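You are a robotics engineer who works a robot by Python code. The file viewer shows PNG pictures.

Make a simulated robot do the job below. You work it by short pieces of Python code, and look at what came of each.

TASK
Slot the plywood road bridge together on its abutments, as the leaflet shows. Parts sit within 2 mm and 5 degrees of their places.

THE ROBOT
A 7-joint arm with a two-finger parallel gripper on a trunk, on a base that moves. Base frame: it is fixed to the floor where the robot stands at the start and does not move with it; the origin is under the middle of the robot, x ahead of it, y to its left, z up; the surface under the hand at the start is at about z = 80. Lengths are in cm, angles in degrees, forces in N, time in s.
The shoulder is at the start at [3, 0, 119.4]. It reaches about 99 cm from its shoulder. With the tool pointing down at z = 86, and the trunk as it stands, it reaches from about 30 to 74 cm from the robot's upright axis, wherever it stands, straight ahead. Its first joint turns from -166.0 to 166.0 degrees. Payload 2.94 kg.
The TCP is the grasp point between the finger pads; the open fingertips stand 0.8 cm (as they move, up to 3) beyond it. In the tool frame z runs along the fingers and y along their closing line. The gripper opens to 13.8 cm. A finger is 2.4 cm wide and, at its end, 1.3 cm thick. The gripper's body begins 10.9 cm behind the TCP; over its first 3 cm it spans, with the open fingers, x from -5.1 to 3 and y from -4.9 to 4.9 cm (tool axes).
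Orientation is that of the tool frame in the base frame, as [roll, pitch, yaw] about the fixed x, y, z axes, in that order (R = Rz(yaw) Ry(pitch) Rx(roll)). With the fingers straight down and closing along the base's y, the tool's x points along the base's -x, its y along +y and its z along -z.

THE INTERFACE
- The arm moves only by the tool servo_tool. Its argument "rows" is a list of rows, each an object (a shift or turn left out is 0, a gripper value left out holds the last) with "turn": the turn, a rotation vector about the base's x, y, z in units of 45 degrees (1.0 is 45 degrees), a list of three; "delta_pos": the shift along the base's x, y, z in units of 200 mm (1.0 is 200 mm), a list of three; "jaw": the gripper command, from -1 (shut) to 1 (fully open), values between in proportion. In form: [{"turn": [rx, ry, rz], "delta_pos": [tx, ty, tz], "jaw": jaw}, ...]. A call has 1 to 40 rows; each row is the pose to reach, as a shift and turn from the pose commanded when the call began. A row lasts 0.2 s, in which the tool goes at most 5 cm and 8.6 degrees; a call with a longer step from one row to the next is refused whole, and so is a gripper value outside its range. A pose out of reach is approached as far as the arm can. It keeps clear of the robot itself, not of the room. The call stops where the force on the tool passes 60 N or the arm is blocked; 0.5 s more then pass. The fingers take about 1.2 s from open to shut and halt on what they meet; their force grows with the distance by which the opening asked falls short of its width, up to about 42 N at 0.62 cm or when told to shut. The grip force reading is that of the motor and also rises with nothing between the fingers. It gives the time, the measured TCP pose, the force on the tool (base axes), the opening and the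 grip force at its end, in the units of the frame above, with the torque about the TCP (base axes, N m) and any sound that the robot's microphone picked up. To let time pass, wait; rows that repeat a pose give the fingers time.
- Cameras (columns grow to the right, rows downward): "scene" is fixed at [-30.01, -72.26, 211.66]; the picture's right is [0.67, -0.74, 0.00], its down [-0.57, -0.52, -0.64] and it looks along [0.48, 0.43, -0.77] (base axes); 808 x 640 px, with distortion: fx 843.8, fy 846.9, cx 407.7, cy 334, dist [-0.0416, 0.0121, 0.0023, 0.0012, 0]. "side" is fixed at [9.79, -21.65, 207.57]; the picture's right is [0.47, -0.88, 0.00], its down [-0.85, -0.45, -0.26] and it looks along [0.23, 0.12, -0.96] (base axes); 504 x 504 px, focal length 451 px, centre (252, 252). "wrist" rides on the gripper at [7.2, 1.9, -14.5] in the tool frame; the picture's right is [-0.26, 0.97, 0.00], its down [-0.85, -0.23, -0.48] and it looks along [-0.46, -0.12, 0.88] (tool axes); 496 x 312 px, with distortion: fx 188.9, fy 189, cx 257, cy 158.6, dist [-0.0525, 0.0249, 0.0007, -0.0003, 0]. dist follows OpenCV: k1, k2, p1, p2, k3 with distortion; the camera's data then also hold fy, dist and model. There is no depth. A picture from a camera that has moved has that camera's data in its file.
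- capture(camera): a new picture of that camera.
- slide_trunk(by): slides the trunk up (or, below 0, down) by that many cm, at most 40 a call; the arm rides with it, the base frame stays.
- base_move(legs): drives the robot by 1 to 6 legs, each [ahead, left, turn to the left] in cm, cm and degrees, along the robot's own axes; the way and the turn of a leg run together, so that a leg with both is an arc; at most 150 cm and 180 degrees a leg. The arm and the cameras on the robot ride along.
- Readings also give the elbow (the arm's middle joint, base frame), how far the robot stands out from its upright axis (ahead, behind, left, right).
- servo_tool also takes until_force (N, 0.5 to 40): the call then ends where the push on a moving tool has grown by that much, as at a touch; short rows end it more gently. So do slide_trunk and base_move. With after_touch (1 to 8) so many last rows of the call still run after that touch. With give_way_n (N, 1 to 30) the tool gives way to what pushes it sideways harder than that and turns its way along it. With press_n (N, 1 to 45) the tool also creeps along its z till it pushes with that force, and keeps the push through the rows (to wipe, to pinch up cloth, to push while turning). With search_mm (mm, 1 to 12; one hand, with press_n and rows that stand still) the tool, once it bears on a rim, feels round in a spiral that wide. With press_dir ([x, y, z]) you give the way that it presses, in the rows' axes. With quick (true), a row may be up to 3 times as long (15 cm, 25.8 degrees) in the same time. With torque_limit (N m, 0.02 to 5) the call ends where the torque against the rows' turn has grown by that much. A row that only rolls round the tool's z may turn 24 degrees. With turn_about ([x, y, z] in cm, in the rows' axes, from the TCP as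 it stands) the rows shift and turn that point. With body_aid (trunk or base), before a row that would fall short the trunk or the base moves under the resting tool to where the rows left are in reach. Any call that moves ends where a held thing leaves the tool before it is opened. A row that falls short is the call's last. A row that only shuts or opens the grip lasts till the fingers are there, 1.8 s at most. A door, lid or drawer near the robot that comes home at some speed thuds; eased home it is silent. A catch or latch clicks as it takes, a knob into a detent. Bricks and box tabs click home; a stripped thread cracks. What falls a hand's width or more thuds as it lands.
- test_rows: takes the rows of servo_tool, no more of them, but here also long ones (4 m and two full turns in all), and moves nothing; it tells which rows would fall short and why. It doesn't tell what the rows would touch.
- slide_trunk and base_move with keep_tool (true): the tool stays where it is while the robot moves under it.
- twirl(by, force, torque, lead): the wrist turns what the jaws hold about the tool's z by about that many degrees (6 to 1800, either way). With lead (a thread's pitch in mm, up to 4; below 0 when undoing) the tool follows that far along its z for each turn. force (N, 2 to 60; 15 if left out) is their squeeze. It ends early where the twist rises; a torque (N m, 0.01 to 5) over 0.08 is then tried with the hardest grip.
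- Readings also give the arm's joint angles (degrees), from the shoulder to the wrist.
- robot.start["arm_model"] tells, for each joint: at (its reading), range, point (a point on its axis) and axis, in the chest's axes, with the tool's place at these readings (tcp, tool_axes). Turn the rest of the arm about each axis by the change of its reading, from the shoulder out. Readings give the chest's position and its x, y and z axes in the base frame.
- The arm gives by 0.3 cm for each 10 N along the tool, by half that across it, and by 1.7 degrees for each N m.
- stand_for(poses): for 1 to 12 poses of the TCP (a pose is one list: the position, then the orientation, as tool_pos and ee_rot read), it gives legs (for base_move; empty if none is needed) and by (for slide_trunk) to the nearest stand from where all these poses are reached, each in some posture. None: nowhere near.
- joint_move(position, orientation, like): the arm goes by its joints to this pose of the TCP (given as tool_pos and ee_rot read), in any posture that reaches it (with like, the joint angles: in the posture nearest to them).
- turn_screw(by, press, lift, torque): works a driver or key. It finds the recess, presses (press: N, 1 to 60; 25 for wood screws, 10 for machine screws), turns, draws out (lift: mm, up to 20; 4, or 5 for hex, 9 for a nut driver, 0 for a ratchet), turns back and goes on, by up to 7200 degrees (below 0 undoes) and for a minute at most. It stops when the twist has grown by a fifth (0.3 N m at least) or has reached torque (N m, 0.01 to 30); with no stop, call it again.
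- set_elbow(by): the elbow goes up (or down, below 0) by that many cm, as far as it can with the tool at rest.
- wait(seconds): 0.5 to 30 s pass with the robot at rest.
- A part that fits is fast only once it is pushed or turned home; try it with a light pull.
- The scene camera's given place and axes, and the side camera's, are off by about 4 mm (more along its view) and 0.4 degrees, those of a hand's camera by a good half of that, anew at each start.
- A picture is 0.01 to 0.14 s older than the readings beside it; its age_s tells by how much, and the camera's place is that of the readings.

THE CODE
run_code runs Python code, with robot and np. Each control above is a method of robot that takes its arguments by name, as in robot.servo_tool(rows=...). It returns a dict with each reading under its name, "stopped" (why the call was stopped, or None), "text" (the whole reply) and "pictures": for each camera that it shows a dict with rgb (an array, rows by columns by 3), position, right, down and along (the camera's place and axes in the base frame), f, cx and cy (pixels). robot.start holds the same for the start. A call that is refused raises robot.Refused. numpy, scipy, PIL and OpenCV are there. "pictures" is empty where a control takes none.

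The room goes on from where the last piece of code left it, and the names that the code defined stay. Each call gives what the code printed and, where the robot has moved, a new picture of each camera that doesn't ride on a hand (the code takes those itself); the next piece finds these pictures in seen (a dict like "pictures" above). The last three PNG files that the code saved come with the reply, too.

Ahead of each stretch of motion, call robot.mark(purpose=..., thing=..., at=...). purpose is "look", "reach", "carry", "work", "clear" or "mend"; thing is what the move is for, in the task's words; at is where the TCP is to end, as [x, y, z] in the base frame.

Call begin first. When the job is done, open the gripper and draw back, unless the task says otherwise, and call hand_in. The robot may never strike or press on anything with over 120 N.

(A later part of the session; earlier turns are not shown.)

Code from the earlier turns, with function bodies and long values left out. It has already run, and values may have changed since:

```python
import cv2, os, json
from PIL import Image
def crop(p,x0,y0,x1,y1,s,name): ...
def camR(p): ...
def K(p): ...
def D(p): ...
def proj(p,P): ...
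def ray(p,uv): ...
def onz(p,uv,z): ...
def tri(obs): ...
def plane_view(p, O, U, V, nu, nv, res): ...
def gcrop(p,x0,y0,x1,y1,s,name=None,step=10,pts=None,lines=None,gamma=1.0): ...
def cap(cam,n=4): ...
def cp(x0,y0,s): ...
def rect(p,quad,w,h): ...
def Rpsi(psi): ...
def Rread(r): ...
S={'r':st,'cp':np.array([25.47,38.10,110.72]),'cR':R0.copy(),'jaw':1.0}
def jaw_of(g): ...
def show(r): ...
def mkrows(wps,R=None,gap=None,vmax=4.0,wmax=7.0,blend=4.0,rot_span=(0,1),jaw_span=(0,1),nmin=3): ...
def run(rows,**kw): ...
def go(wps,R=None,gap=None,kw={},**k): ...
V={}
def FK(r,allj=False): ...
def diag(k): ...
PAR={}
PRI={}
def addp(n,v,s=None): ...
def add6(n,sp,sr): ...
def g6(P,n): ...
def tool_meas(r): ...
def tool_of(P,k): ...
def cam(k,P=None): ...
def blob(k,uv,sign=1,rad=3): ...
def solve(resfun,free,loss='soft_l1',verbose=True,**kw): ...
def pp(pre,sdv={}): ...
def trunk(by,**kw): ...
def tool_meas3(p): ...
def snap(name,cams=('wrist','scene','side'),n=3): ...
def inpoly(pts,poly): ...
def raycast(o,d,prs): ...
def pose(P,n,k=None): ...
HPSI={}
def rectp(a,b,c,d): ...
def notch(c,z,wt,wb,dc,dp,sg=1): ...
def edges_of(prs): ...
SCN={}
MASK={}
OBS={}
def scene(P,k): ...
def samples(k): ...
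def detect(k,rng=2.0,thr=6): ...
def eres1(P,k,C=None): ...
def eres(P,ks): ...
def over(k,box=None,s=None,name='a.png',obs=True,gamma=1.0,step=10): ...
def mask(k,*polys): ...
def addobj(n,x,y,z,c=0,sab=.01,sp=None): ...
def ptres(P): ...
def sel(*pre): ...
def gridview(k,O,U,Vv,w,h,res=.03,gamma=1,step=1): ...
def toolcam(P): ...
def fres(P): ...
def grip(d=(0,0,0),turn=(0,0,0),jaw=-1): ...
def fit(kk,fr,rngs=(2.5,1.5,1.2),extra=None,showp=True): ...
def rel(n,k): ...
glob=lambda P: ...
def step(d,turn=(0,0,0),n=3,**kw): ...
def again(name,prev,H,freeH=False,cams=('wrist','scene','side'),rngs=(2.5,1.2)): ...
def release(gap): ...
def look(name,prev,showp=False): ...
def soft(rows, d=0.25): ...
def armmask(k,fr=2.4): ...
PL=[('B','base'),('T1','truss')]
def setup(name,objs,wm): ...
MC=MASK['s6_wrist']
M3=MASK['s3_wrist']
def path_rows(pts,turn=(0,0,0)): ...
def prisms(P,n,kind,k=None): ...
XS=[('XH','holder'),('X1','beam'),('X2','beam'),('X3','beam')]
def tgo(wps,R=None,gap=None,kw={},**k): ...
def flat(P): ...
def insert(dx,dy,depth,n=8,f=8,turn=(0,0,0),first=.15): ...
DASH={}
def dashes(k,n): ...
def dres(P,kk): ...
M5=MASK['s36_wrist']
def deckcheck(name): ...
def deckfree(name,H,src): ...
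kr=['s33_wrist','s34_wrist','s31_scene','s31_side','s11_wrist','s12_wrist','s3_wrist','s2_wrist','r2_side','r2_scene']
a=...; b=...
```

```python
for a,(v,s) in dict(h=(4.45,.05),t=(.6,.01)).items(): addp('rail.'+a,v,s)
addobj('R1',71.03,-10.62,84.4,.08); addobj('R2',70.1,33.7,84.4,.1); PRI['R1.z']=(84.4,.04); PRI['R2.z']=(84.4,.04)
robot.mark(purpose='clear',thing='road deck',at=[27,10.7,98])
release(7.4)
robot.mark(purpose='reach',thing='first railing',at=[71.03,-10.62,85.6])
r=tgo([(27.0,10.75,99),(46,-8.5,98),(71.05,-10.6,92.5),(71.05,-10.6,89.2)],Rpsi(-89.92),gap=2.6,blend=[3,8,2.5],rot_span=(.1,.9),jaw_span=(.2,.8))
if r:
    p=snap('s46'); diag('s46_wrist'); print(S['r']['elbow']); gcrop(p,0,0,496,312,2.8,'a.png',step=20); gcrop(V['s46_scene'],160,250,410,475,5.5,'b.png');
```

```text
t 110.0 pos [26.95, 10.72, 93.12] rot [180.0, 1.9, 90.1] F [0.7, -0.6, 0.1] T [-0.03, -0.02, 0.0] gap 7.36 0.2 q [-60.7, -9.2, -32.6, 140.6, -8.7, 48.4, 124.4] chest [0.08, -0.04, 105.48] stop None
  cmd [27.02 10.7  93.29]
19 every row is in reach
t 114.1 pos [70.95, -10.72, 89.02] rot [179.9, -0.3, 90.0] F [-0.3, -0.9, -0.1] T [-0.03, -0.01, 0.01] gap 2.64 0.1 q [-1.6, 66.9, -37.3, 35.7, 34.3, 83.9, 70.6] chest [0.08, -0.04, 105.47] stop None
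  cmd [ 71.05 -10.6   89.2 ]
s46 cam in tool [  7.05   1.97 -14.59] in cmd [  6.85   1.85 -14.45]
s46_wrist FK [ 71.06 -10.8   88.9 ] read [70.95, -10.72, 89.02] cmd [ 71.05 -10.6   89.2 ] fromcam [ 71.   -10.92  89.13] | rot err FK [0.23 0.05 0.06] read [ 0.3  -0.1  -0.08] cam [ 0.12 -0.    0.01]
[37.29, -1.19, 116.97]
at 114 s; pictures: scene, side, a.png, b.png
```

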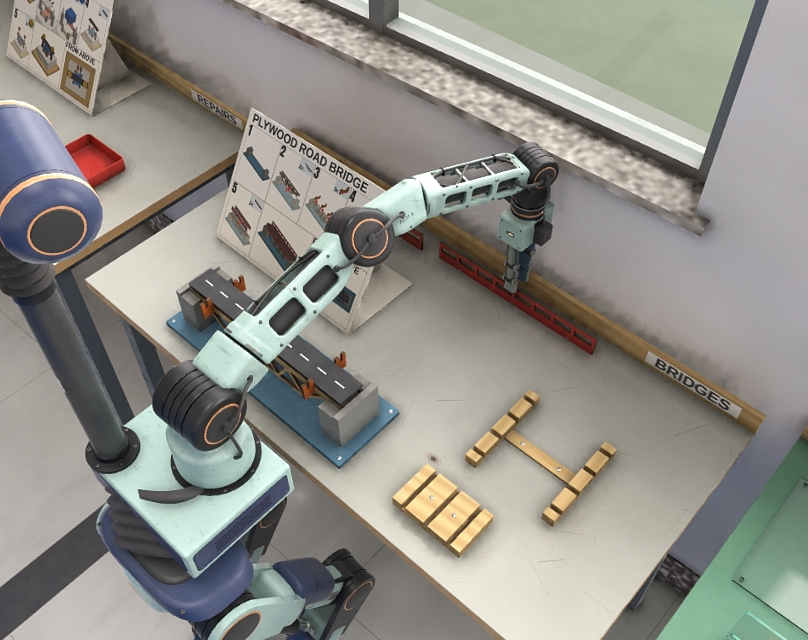

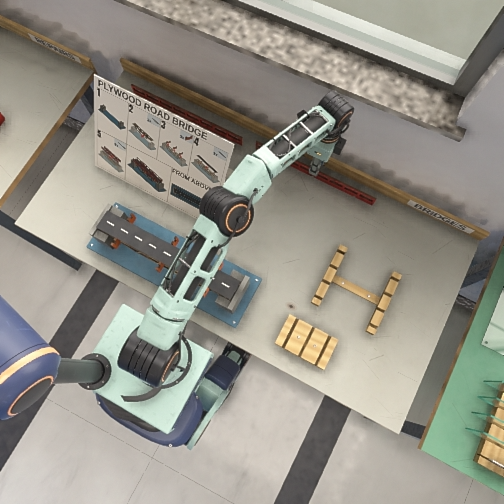

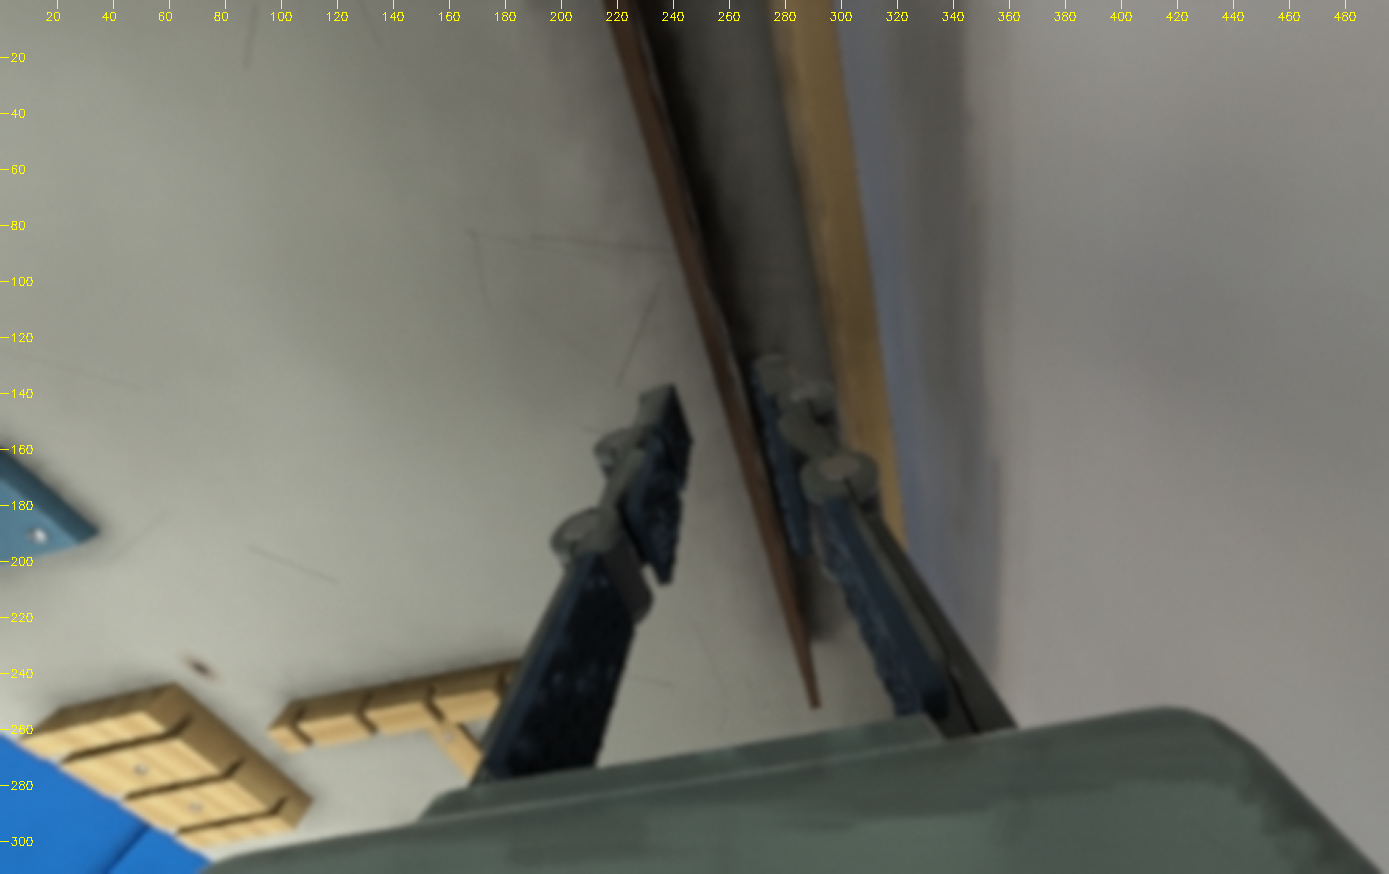

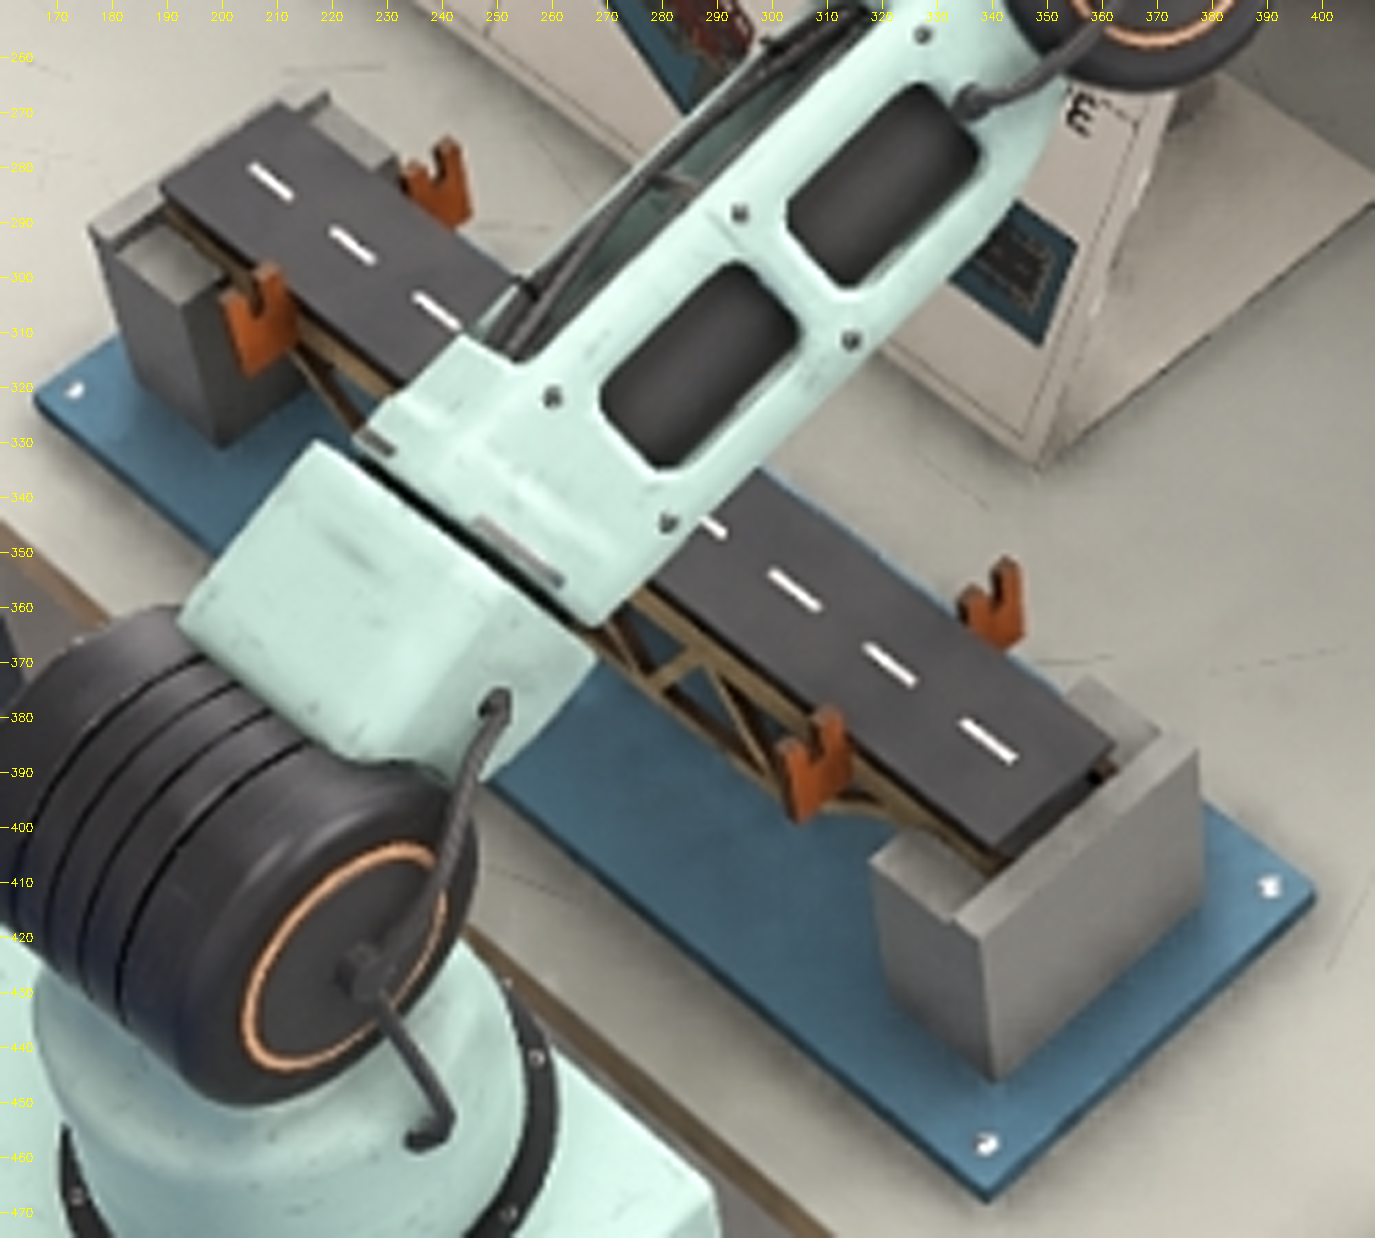

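```python
addobj('D1',26.86,13.05,90.95,-.1,sab=.5); PL.append(('D1','deck'))
kk=setup('s46',PL+[('R1','rail')],M3); SCN['s46_wrist']=[('R1','rail'),('B','base'),XS[0]]
for k in kk[1:]: dashes(k,'D1')
fit(kk[1:],sel('D1.'),extra=lambda P:dres(P,kk[1:])); rel('D1',None)
_detect=detect
def detect(k,rng=2.0,thr=6):
    _detect(k,rng,thr); o=OBS[k]
    rails=[n for n,kind in SCN[k] if kind=='rail']
    if rails and k in DARK:   # shaded side of a railing on the table: keep the lit side only
        bad=np.isin(o['obj'],rails)&((o['nr'][:,0]*o['out'])>.5)
        OBS[k]={a:b[~bad] for a,b in o.items()}
DARK={'s46_wrist','s47_wrist','s48_wrist'}
fit(['s46_wrist'],sel('s46_')); print(tool_of(PAR,'s46_wrist')[0])
over('s46_wrist',(0,0,340,312),name='a.png',gamma=.6)
t=tool_of(PAR,'s46_wrist')[0]
if abs(t[0]-71.03)<.3:
    run(soft(mkrows([(71.09,-10.5,85.55)],Rpsi(-89.92),vmax=1.3),.15))
    t,R=look('s47','s46',True); over('s47_wrist',(180,0,340,280),name='b.png',gamma=.6)
```

```text
D1. x=26.83(0.02) y=12.98(0.03) z=91.14(0.06) a=-0.34(0.08) b=0.72(0.44) c=-0.23(0.05)
[('s46_scene', 879, 0.15), ('s46_side', 491, 0.15)]
D1 world [26.83 12.98 91.14] rel B [-0.06 -0.06  2.19] rot [-0.35  0.72 -0.28]
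s46_wrist. x=-0.08(0.01) y=-0.03(0.03) z=0.07(0.04) a=0.02(0.04) b=0.02(0.05) c=0.09(0.04)
[('s46_wrist', 333, 0.06)]
[ 70.92 -10.82  89.06]
t 115.5 pos [70.97, -10.71, 85.54] rot [180.0, -0.3, 90.2] F [-0.5, 0.2, 0.3] T [0.0, 0.0, -0.04] gap 2.64 0.1 q [-2.6, 67.9, -36.6, 39.9, 34.4, 79.1, 69.5] chest [0.07, -0.04, 105.48] stop None
  cmd [ 71.09 -10.5   85.55]
s47 cam in tool [  7.15   1.89 -14.48] in cmd [  6.87   1.75 -14.51]
s47_wrist. x=-0.12(0.01) y=0.00(0.03) z=-0.00(0.04) a=0.01(0.07) b=-0.07(0.05) c=0.02(0.04)
[('s47_wrist', 248, 0.06)]
tool [ 70.84 -10.74  85.49] err [-0.25 -0.24 -0.06] [ 0.18 -0.11  0.09]
at 116 s; pictures: scene, side, a.png, b.png
```

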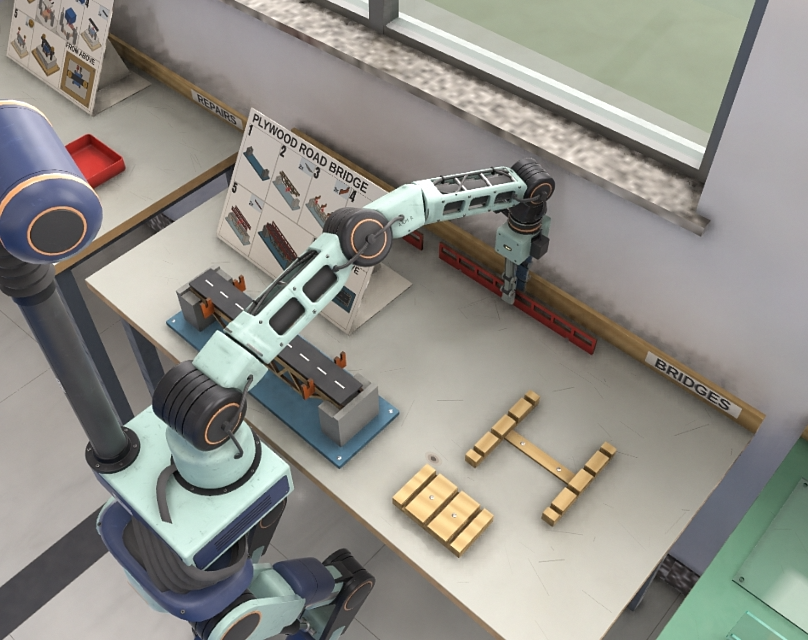

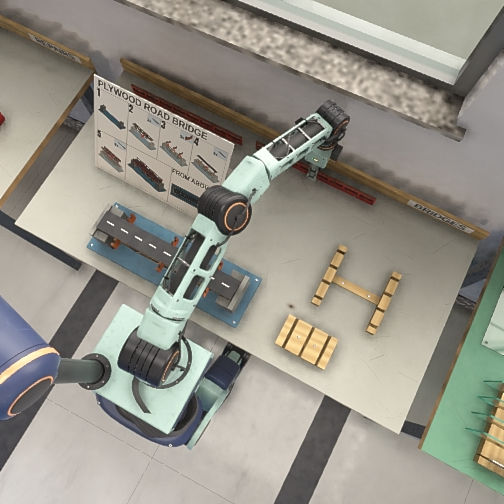

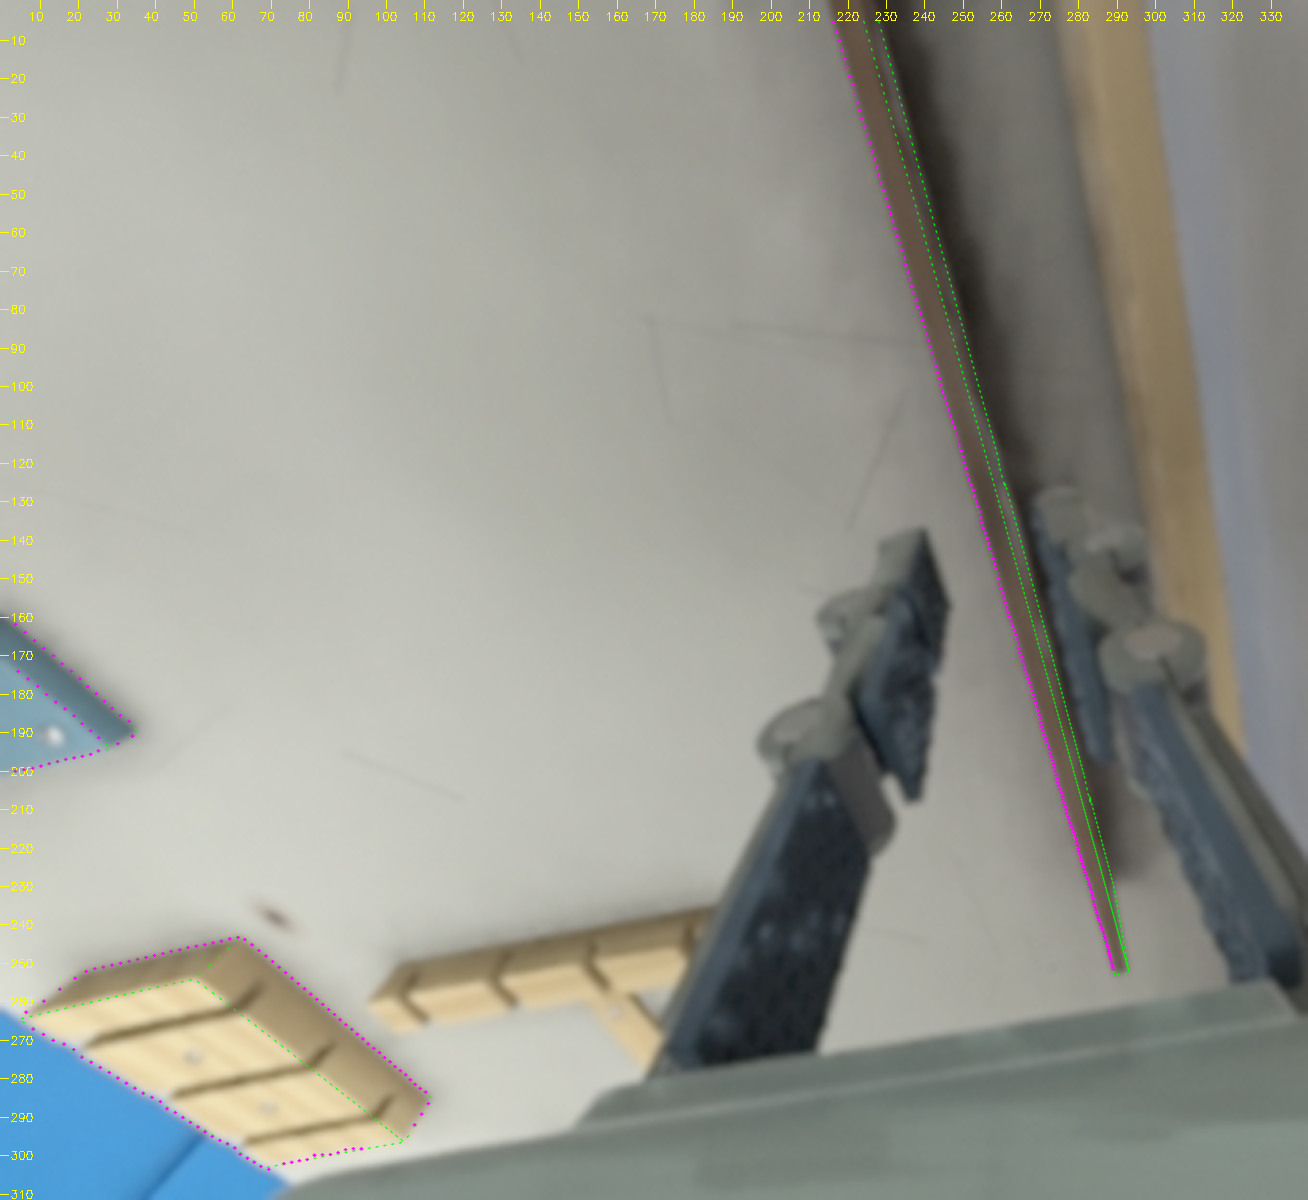

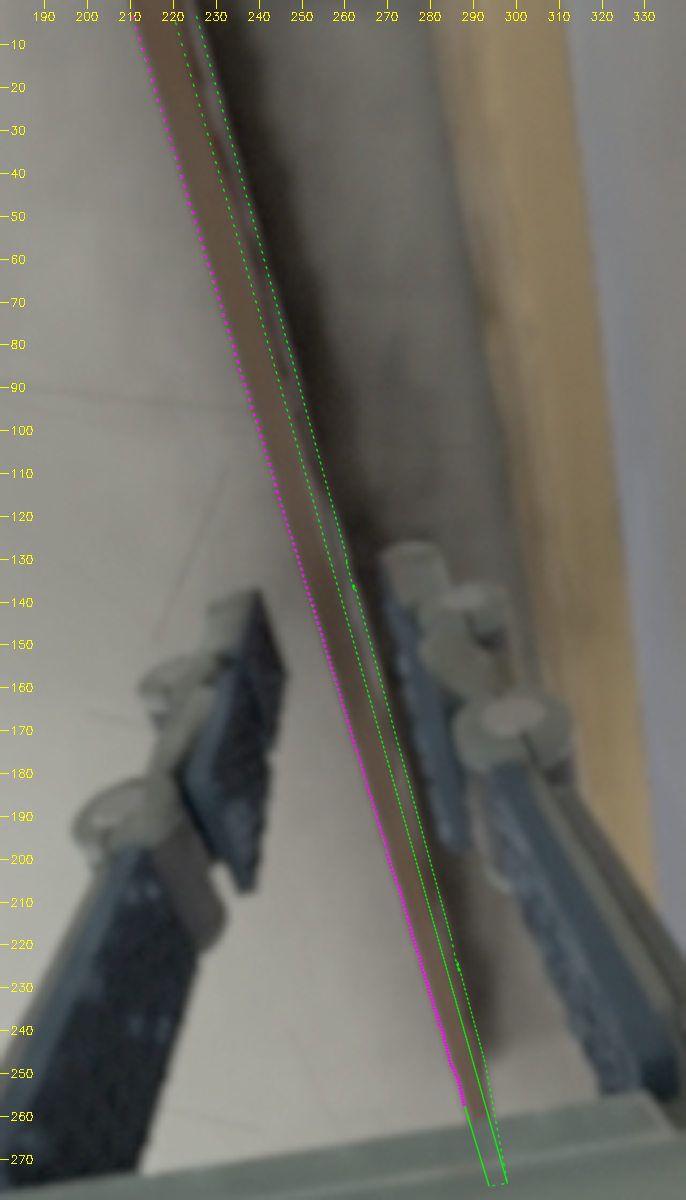

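```python
grip((.15,.06,0),(-.1,0,0))
snap('s48')
if .5<S['r']['finger_gap']<.7:
    robot.mark(purpose='carry',thing='first railing',at=[22.75,13.0,95.6])
    c=S['cp']
    print(robot.test_rows(rows=mkrows([(c[0]-.2,c[1],90),(62,-17,94),(40,-17,101),(22.75,13.03,101),(22.75,13.03,95)],Rpsi(-90.2),blend=[2.5,5,8,2.5]))['text'])
    gcrop(V['s48_scene'],420,170,620,370,5,'a.png',gamma=.8)
```

```text
t 116.8 pos [71.01, -10.56, 85.35] rot [180.0, -0.3, 90.1] F [0.1, -0.1, -0.5] T [0.01, 0.01, -0.01] gap 0.6 40.5 q [-2.5, 68.3, -36.5, 39.1, 34.4, 79.5, 69.9] chest [0.08, -0.04, 105.48] stop None
  cmd [ 71.24 -10.44  85.55]
s48 cam in tool [  7.19   1.91 -14.69] in cmd [  6.97   1.68 -14.54]
every row is in reach
at 117 s; pictures: scene, side, a.png
```

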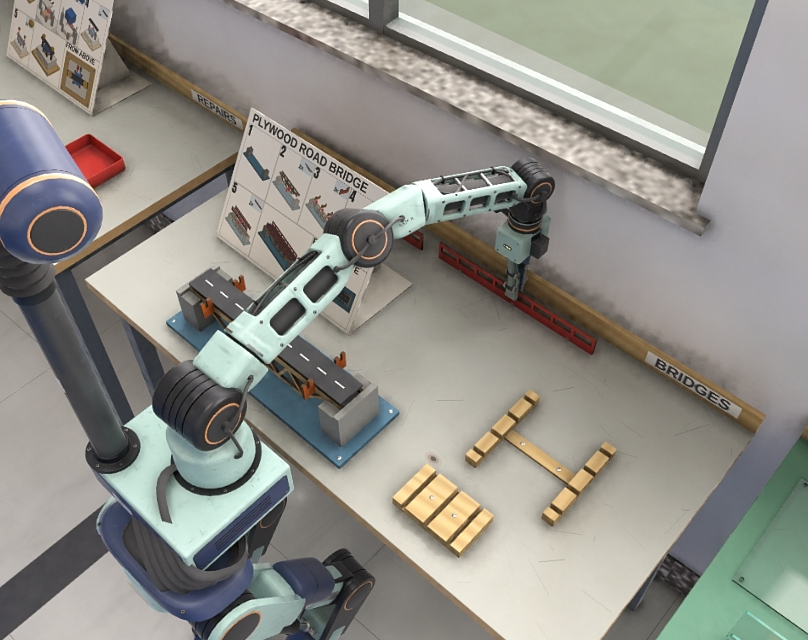

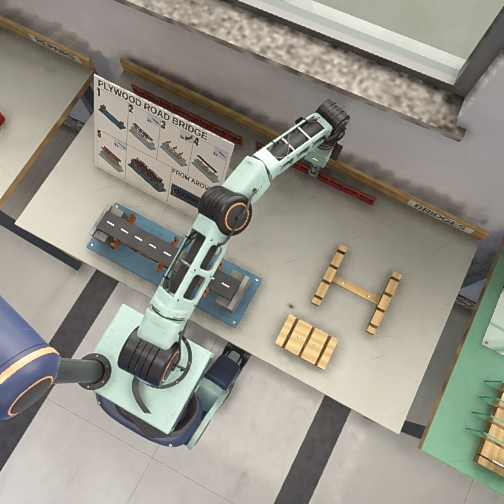

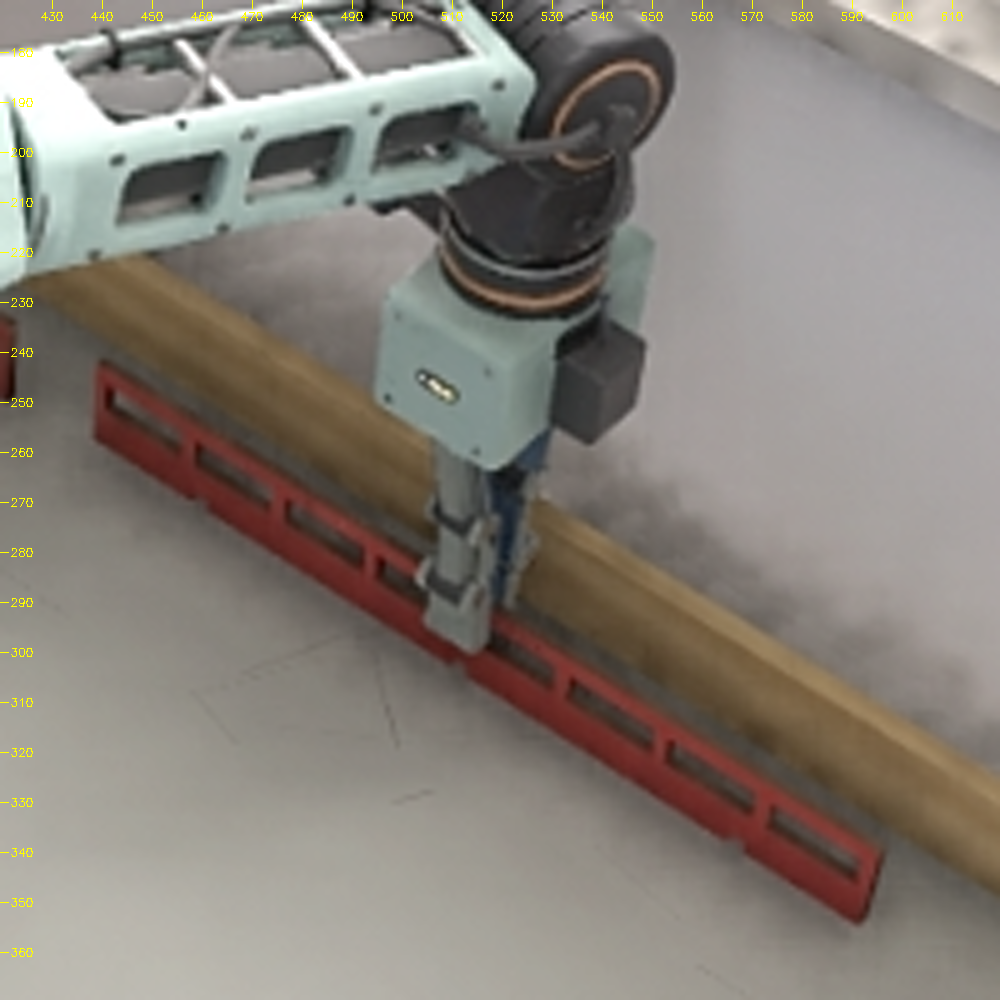

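```python
c=S['cp']
r=tgo([(c[0]-.2,c[1],90),(62,-17.5,94),(40,-17.5,101),(22.78,13.1,101),(22.78,13.1,98.0)],Rpsi(-90.12),blend=[2.5,5,8,2.5],vmax=3.6)
if r:
    p=snap('s49'); diag('s49_wrist')
    HPSI['H12']=-90; addobj('H12',0,.03,-1.0,0,sab=.3,sp=.1); PRI['H12.c']=(0,.1); PRI['H12.x']=(0,.02); PRI['H12.z']=(-1.0,.06)
    kk=setup('s49',PL+[('H12','rail')],MC)
    kd=kk+['s46_scene','s46_side']
    for k in kk: dashes(k,'D1')
    DASH['s49_scene']=('D1',[]); DASH['s49_side']=('D1',[])
    fit(kd+['s33_side','s31_wrist','s26_wrist'],sel('H12.','s49_','D1.','C1.','C2.','C3.'),extra=lambda P:dres(P,kd)); rel('H12','s49_wrist')
    for n in('D1','C1','C2','C3'): rel(n,None)
    over('s49_wrist',(170,0,390,280),name='a.png',gamma=.8); over('s49_scene',(195,260,385,450),name='b.png',gamma=.8)
```

```text
25 every row is in reach
t 122.2 pos [22.62, 12.99, 97.84] rot [-179.8, -0.1, 89.6] F [-0.2, -0.7, -0.5] T [-0.04, 0.0, 0.0] gap 0.6 41.4 q [-48.9, -18.5, -13.1, 140.3, -4.7, 57.8, 129.4] chest [0.09, -0.03, 105.51] stop None
  cmd [22.78 13.1  98.  ]
s49 cam in tool [  7.14   1.97 -14.53] in cmd [  6.99   1.9  -14.37]
s49_wrist FK [22.81 12.89 97.76] read [22.62, 12.99, 97.84] cmd [22.78 13.1  98.  ] fromcam [22.69 12.91 97.88] | rot err FK [ 0.14  0.06 -0.32] read [ 0.1   0.2  -0.28] cam [-0.    0.17 -0.37]
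C1. x=26.95(0.01) y=27.13(0.02) z=90.49(0.03) a=-0.74(0.23) b=0.61(0.15) c=0.48(0.12)
C2. x=26.88(0.01) y=13.12(0.01) z=90.53(0.02) a=-0.22(0.18) b=0.30(0.14) c=0.09(0.10)
C3. x=26.86(0.01) y=-0.96(0.01) z=90.49(0.02) a=-0.30(0.30) b=0.06(0.20) c=0.15(0.12)
D1. x=26.85(0.01) y=13.02(0.01) z=91.10(0.03) a=-0.42(0.06) b=1.25(0.40) c=-0.26(0.04)
H12. x=0.01(0.01) y=0.01(0.03) z=-1.15(0.03) a=0.02(0.13) b=-0.28(0.13) c=-0.01(0.03)
s49_wrist. x=-0.05(0.01) y=-0.01(0.02) z=-0.09(0.02) a=-0.17(0.06) b=-0.08(0.05) c=0.03(0.03)
[('s49_wrist', 660, 0.17), ('s49_scene', 707, 0.21), ('s49_side', 298, 0.14), ('s46_scene', 886, 0.15), ('s46_side', 487, 0.15), ('s33_side', 873, 0.15), ('s31_wrist', 1064, 0.25), ('s26_wrist', 1495, 0.25)]
H12 world [22.67 12.94 96.57] rel B [-4.22 -0.09  7.61] rot [-0.07 -0.23 -0.47]
D1 world [26.85 13.02 91.1 ] rel B [-0.03 -0.02  2.14] rot [-0.43  1.25 -0.31]
C1 world [26.95 27.13 90.49] rel B [ 0.08 14.1   1.53] rot [-0.74  0.61  0.43]
C2 world [26.88 13.12 90.53] rel B [-0.    0.09  1.57] rot [-0.23  0.3   0.03]
C3 world [26.86 -0.96 90.49] rel B [ -0.04 -13.99   1.53] rot [-0.3   0.06  0.09]
at 122 s; pictures: scene, side, a.png, b.png
```

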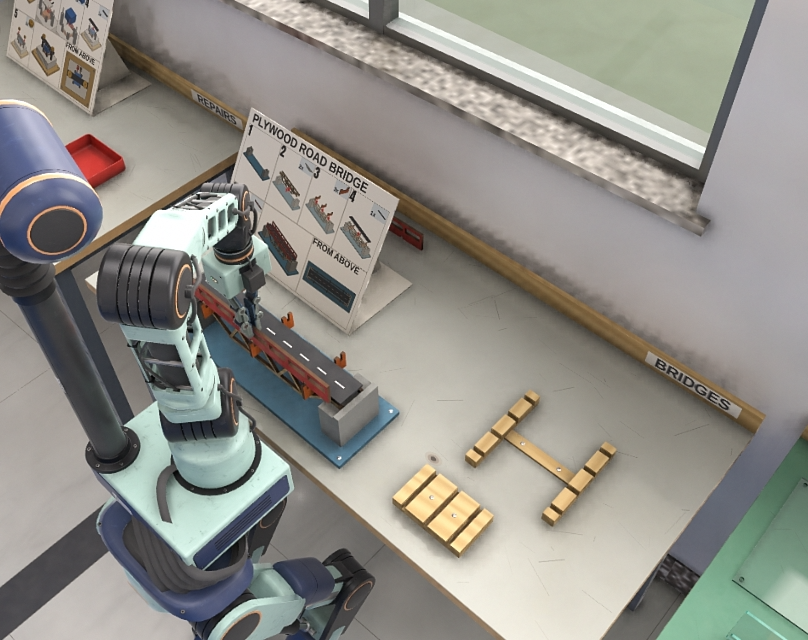

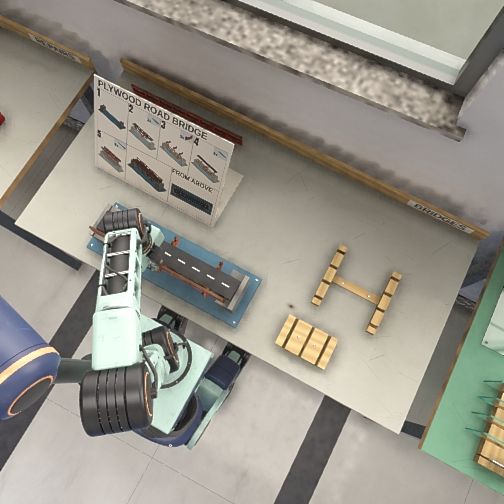

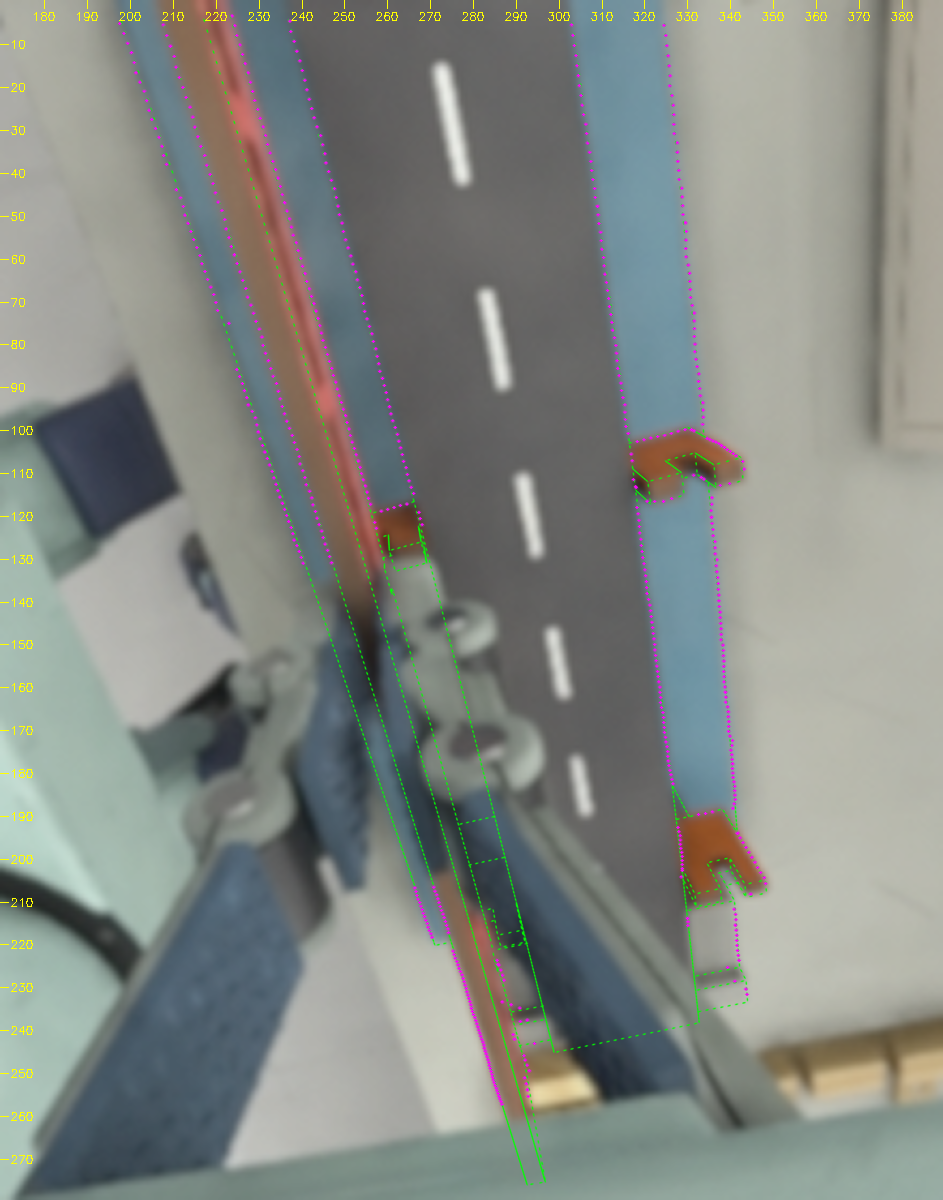

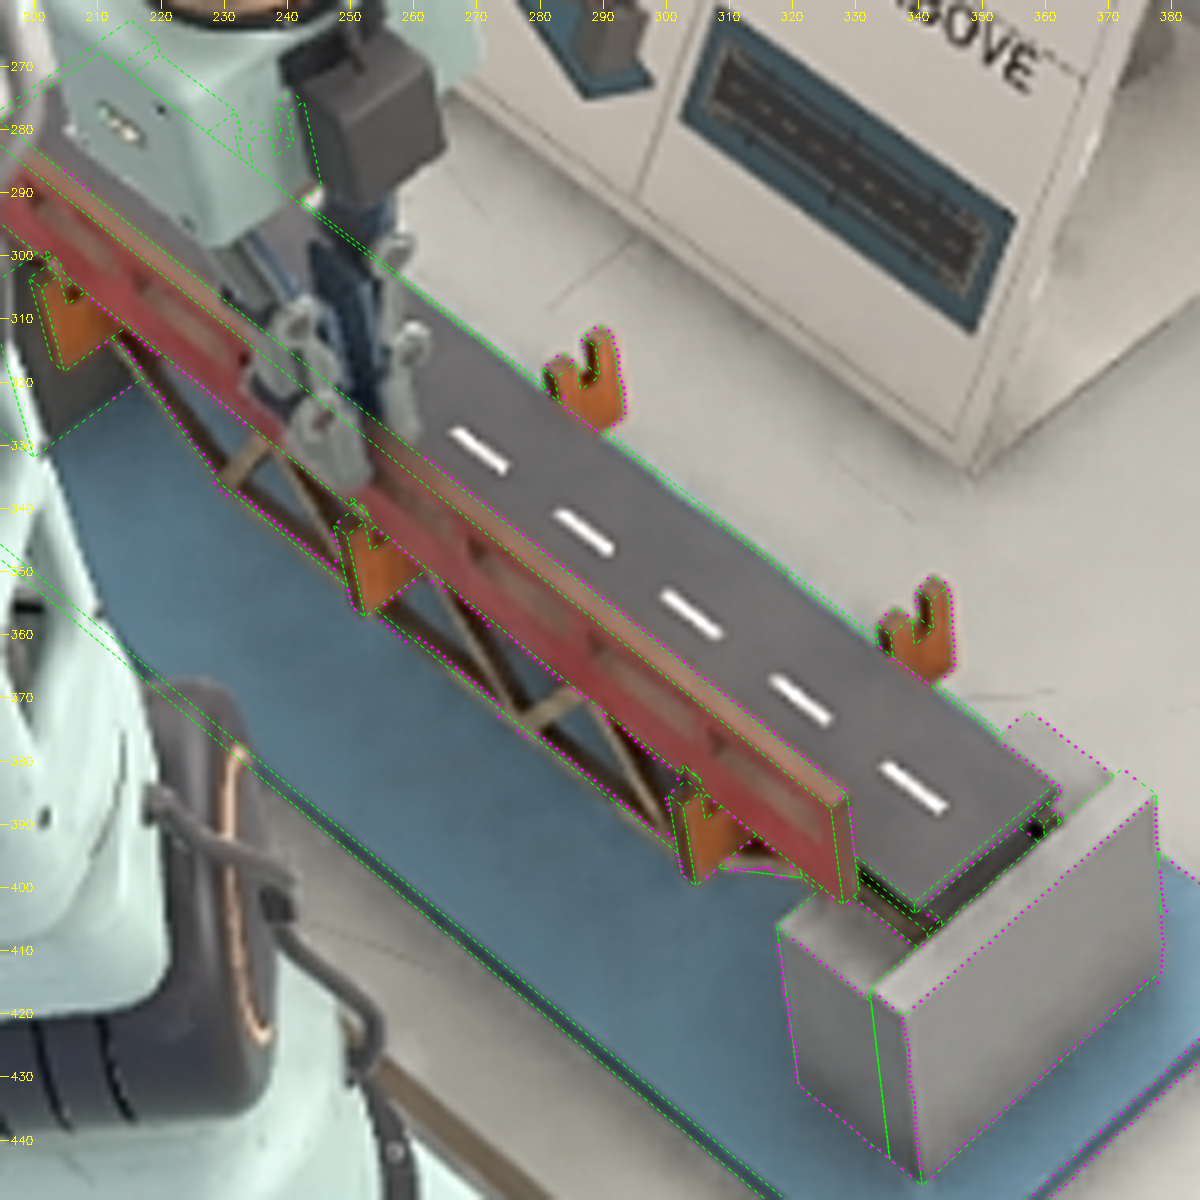

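```python
def forks(H,name,side):
    R,t=pose(PAR,H,name+'_wrist' if name else None); out=[]
    for n,y in(('C1',14),('C2',0),('C3',-14)):
        Rc,tc_=pose(PAR,n); X=tc_+Rc@[side*(PAR['beam.fo']+PAR['beam.fi'])/2,0,1.35]; F=tc_+Rc@[side*4.12,0,0]
        a=R.T@(X-t); b=R.T@(F-t); out.append([a[0],b[1]-y,a[2]+PAR['rail.h']])
    out=np.array(out); print('fork minus rail (x, y, depth in):',out.round(2).tolist()); return out
forks('H12','s49',-1)
for nm in('s41','s42','s43','s45','s46','s49'):
    k=nm+'_scene'; m=MASK.pop(k); old=DASH.get(k); dashes(k,'D1'); print(nm,[(i,np.round(u,2).tolist()) for i,u in DASH[k][1] if i in(-4,-3,3)]); MASK[k]=m; DASH[k]=old
a=gridview('s31_wrist',(20.9,PAR['C2.y']-.3,93),(1,0,0),(0,0,-1),12,6,.012,gamma=.8); b=gridview('s26_wrist',(20.9,PAR['C1.y']-.3,93),(1,0,0),(0,0,-1),12,6,.012,gamma=.8)
Image.fromarray(np.vstack([a,b])).save('a.png')
```

```text
fork minus rail (x, y, depth in): [[0.05, 0.16, -0.23], [0.08, 0.18, -0.22], [0.15, 0.1, -0.29]]
s41 [(-4, [338.34, 384.38]), (-3, [320.4, 369.73]), (3, [222.05, 289.39])]
s42 [(-4, [339.03, 382.7]), (-3, [321.28, 369.0]), (3, [223.69, 293.39])]
s43 [(-4, [339.09, 383.51]), (-3, [321.42, 369.75]), (3, [223.61, 293.53])]
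s45 [(-4, [339.17, 383.97]), (-3, [321.34, 370.1]), (3, [223.76, 294.05])]
s46 [(-4, [339.21, 384.17]), (-3, [321.36, 370.29]), (3, [223.61, 294.08])]
s49 [(-4, [339.21, 384.17]), (-3, [321.37, 370.3])]
at 122 s; pictures: a.png
```

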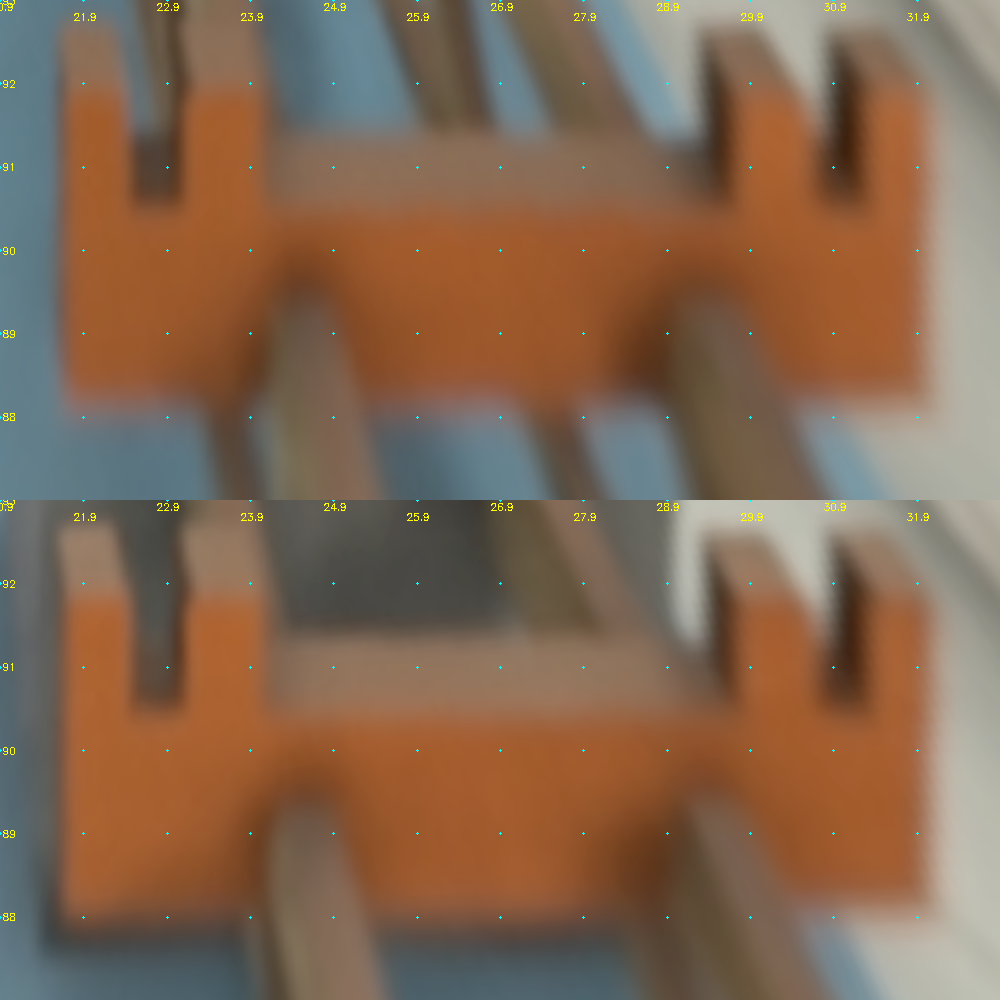

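```python
PAR['beam.fo']=4.5; PAR['beam.fi']=3.7
def railcheck(name,H,side,freeH=False):
    snap(name); kk=setup(name,PL+[(H,'rail')],MC); dashes(kk[0],'D1')
    fit(kk,sel(name+'_')+(sel(H+'.') if freeH else []),(2.5,1.2),extra=lambda P:dres(P,kk[:1])); rel(H,name+'_wrist'); return forks(H,name,side)
r=run(path_rows([(.07,.11,-.03)],turn=(0,0,.1)))
e=railcheck('s50','H12',-1)
if np.abs(e[:,0]).max()<.1 and abs(e[:,1].mean())<.09:
    r=run(path_rows([(0,0,-z) for z in(.15,.35,.6,.9,1.2,1.5,1.8,2.1,2.4,2.7)]),until_force=8)
    railcheck('s51','H12',-1); over('s51_scene',(195,260,385,450),name='a.png',gamma=.8,obs=False)
```

```text
t 122.6 pos [22.72, 12.95, 97.91] rot [-179.9, -0.2, 89.7] F [0.3, 0.6, -0.6] T [-0.05, 0.01, -0.02] gap 0.6 41.1 q [-48.9, -18.3, -13.1, 140.2, -4.7, 57.8, 129.3] chest [0.09, -0.03, 105.51] stop None
  cmd [22.85 13.21 97.97]
s50 cam in tool [  7.17   2.   -14.43] in cmd [  6.85   1.93 -14.39]
s50_wrist. x=-0.07(0.01) y=0.06(0.01) z=-0.08(0.02) a=-0.18(0.05) b=-0.13(0.04) c=-0.01(0.02)
[('s50_wrist', 665, 0.18), ('s50_scene', 716, 0.25), ('s50_side', 291, 0.15)]
H12 world [22.73 12.99 96.59] rel B [-4.16 -0.04  7.63] rot [-0.08 -0.28 -0.42]
fork minus rail (x, y, depth in): [[0.02, 0.11, -0.24], [0.04, 0.14, -0.24], [0.1, 0.05, -0.31]]
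at 123 s; pictures: scene, side
```

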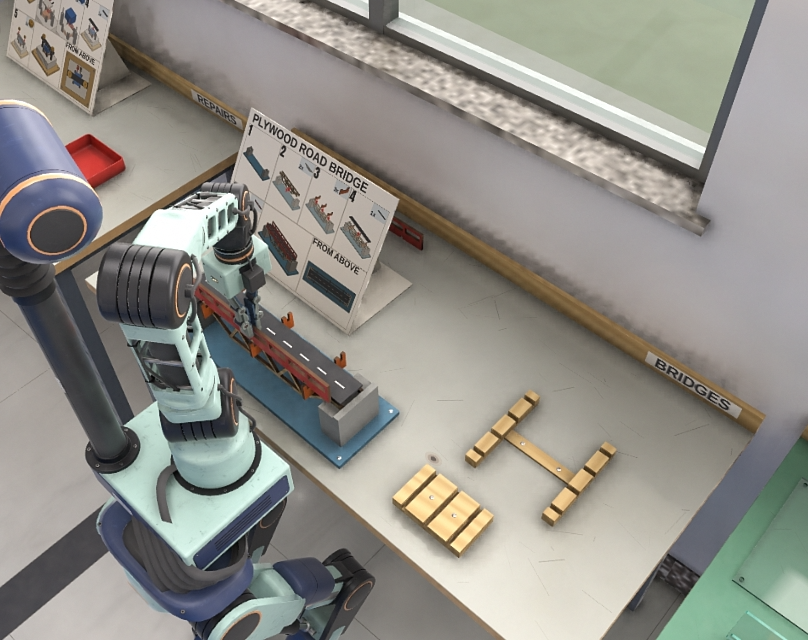

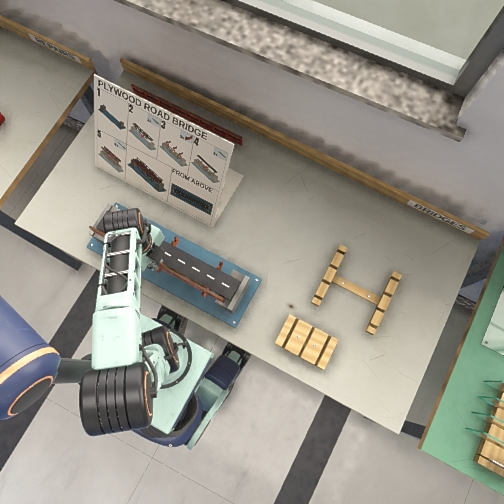

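```python
r=run(path_rows([(.03,.06,-z) for z in(.1,.3,.55,.85,1.15,1.45,1.75,2.05,2.35,2.65,2.9)],turn=(0,0,.07)),until_force=8)
railcheck('s51','H12',-1); over('s51_scene',(195,260,385,450),name='a.png',gamma=.8,obs=False); gcrop(V['s51_scene'],195,260,385,450,6.3,'b.png',gamma=.8);
```

```text
clock: 125.5
tool_pos: [22.64, 13.17, 95.53]
ee_rot: [179.8, -0.2, 90.0]
wrist_force: [-0.7, 0.8, 3.0]
wrist_torque: [-0.06, 0.0, -0.03]
finger_gap: 0.6
finger_force: 40.8
joint angles: [-48.6, -15.9, -12.8, 142.7, -4.3, 52.6, 128.9]
elbow: [-0.97, -5.79, 141.34]
joints allow a turn about the tool's z of: [40.0, -360.0]
trunk travel left (down, up): [-27.6, 17.7]
robot x, y, heading: [0.06, -0.08, -0.1]
stands out: [28.3, 28.3, 28.3, 28.3]
chest position: [0.08, -0.04, 105.5]
chest axes: [[1.0, 0.0, 0.0001], [0.0, 1.0, 0.0], [-0.0001, 0.0, 1.0]]
stopped in row 11: the force on the tool changed by as much as was asked; the commanded pose now lies on the row's line, as far along as the tool got
t 125.5 pos [22.64, 13.17, 95.53] rot [179.8, -0.2, 90.0] F [-0.7, 0.8, 3.0] T [-0.06, 0.0, -0.03] gap 0.6 40.8 q [-48.6, -15.9, -12.8, 142.7, -4.3, 52.6, 128.9] chest [0.08, -0.04, 105.5] stop stopped in row 11: the force on the tool changed by as much as was asked; the commanded pose now lies on the row's line, as far along as the tool got
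  cmd [22.64 13.17 95.53]
s51 cam in tool [  7.19   2.06 -14.6 ] in cmd [  7.19   2.06 -14.6 ]
s51_wrist. x=0.05(0.01) y=0.11(0.01) z=-0.20(0.02) a=-0.02(0.05) b=0.24(0.04) c=-0.12(0.02)
[('s51_wrist', 681, 0.25), ('s51_scene', 648, 0.21), ('s51_side', 345, 0.15)]
H12 world [22.81 13.31 94.17] rel B [-4.08  0.28  5.21] rot [ 0.17 -0.2  -0.22]
fork minus rail (x, y, depth in): [[0.01, -0.22, 2.12], [-0.03, -0.2, 2.18], [-0.01, -0.29, 2.17]]
at 125 s; pictures: scene, side, a.png, b.png
```

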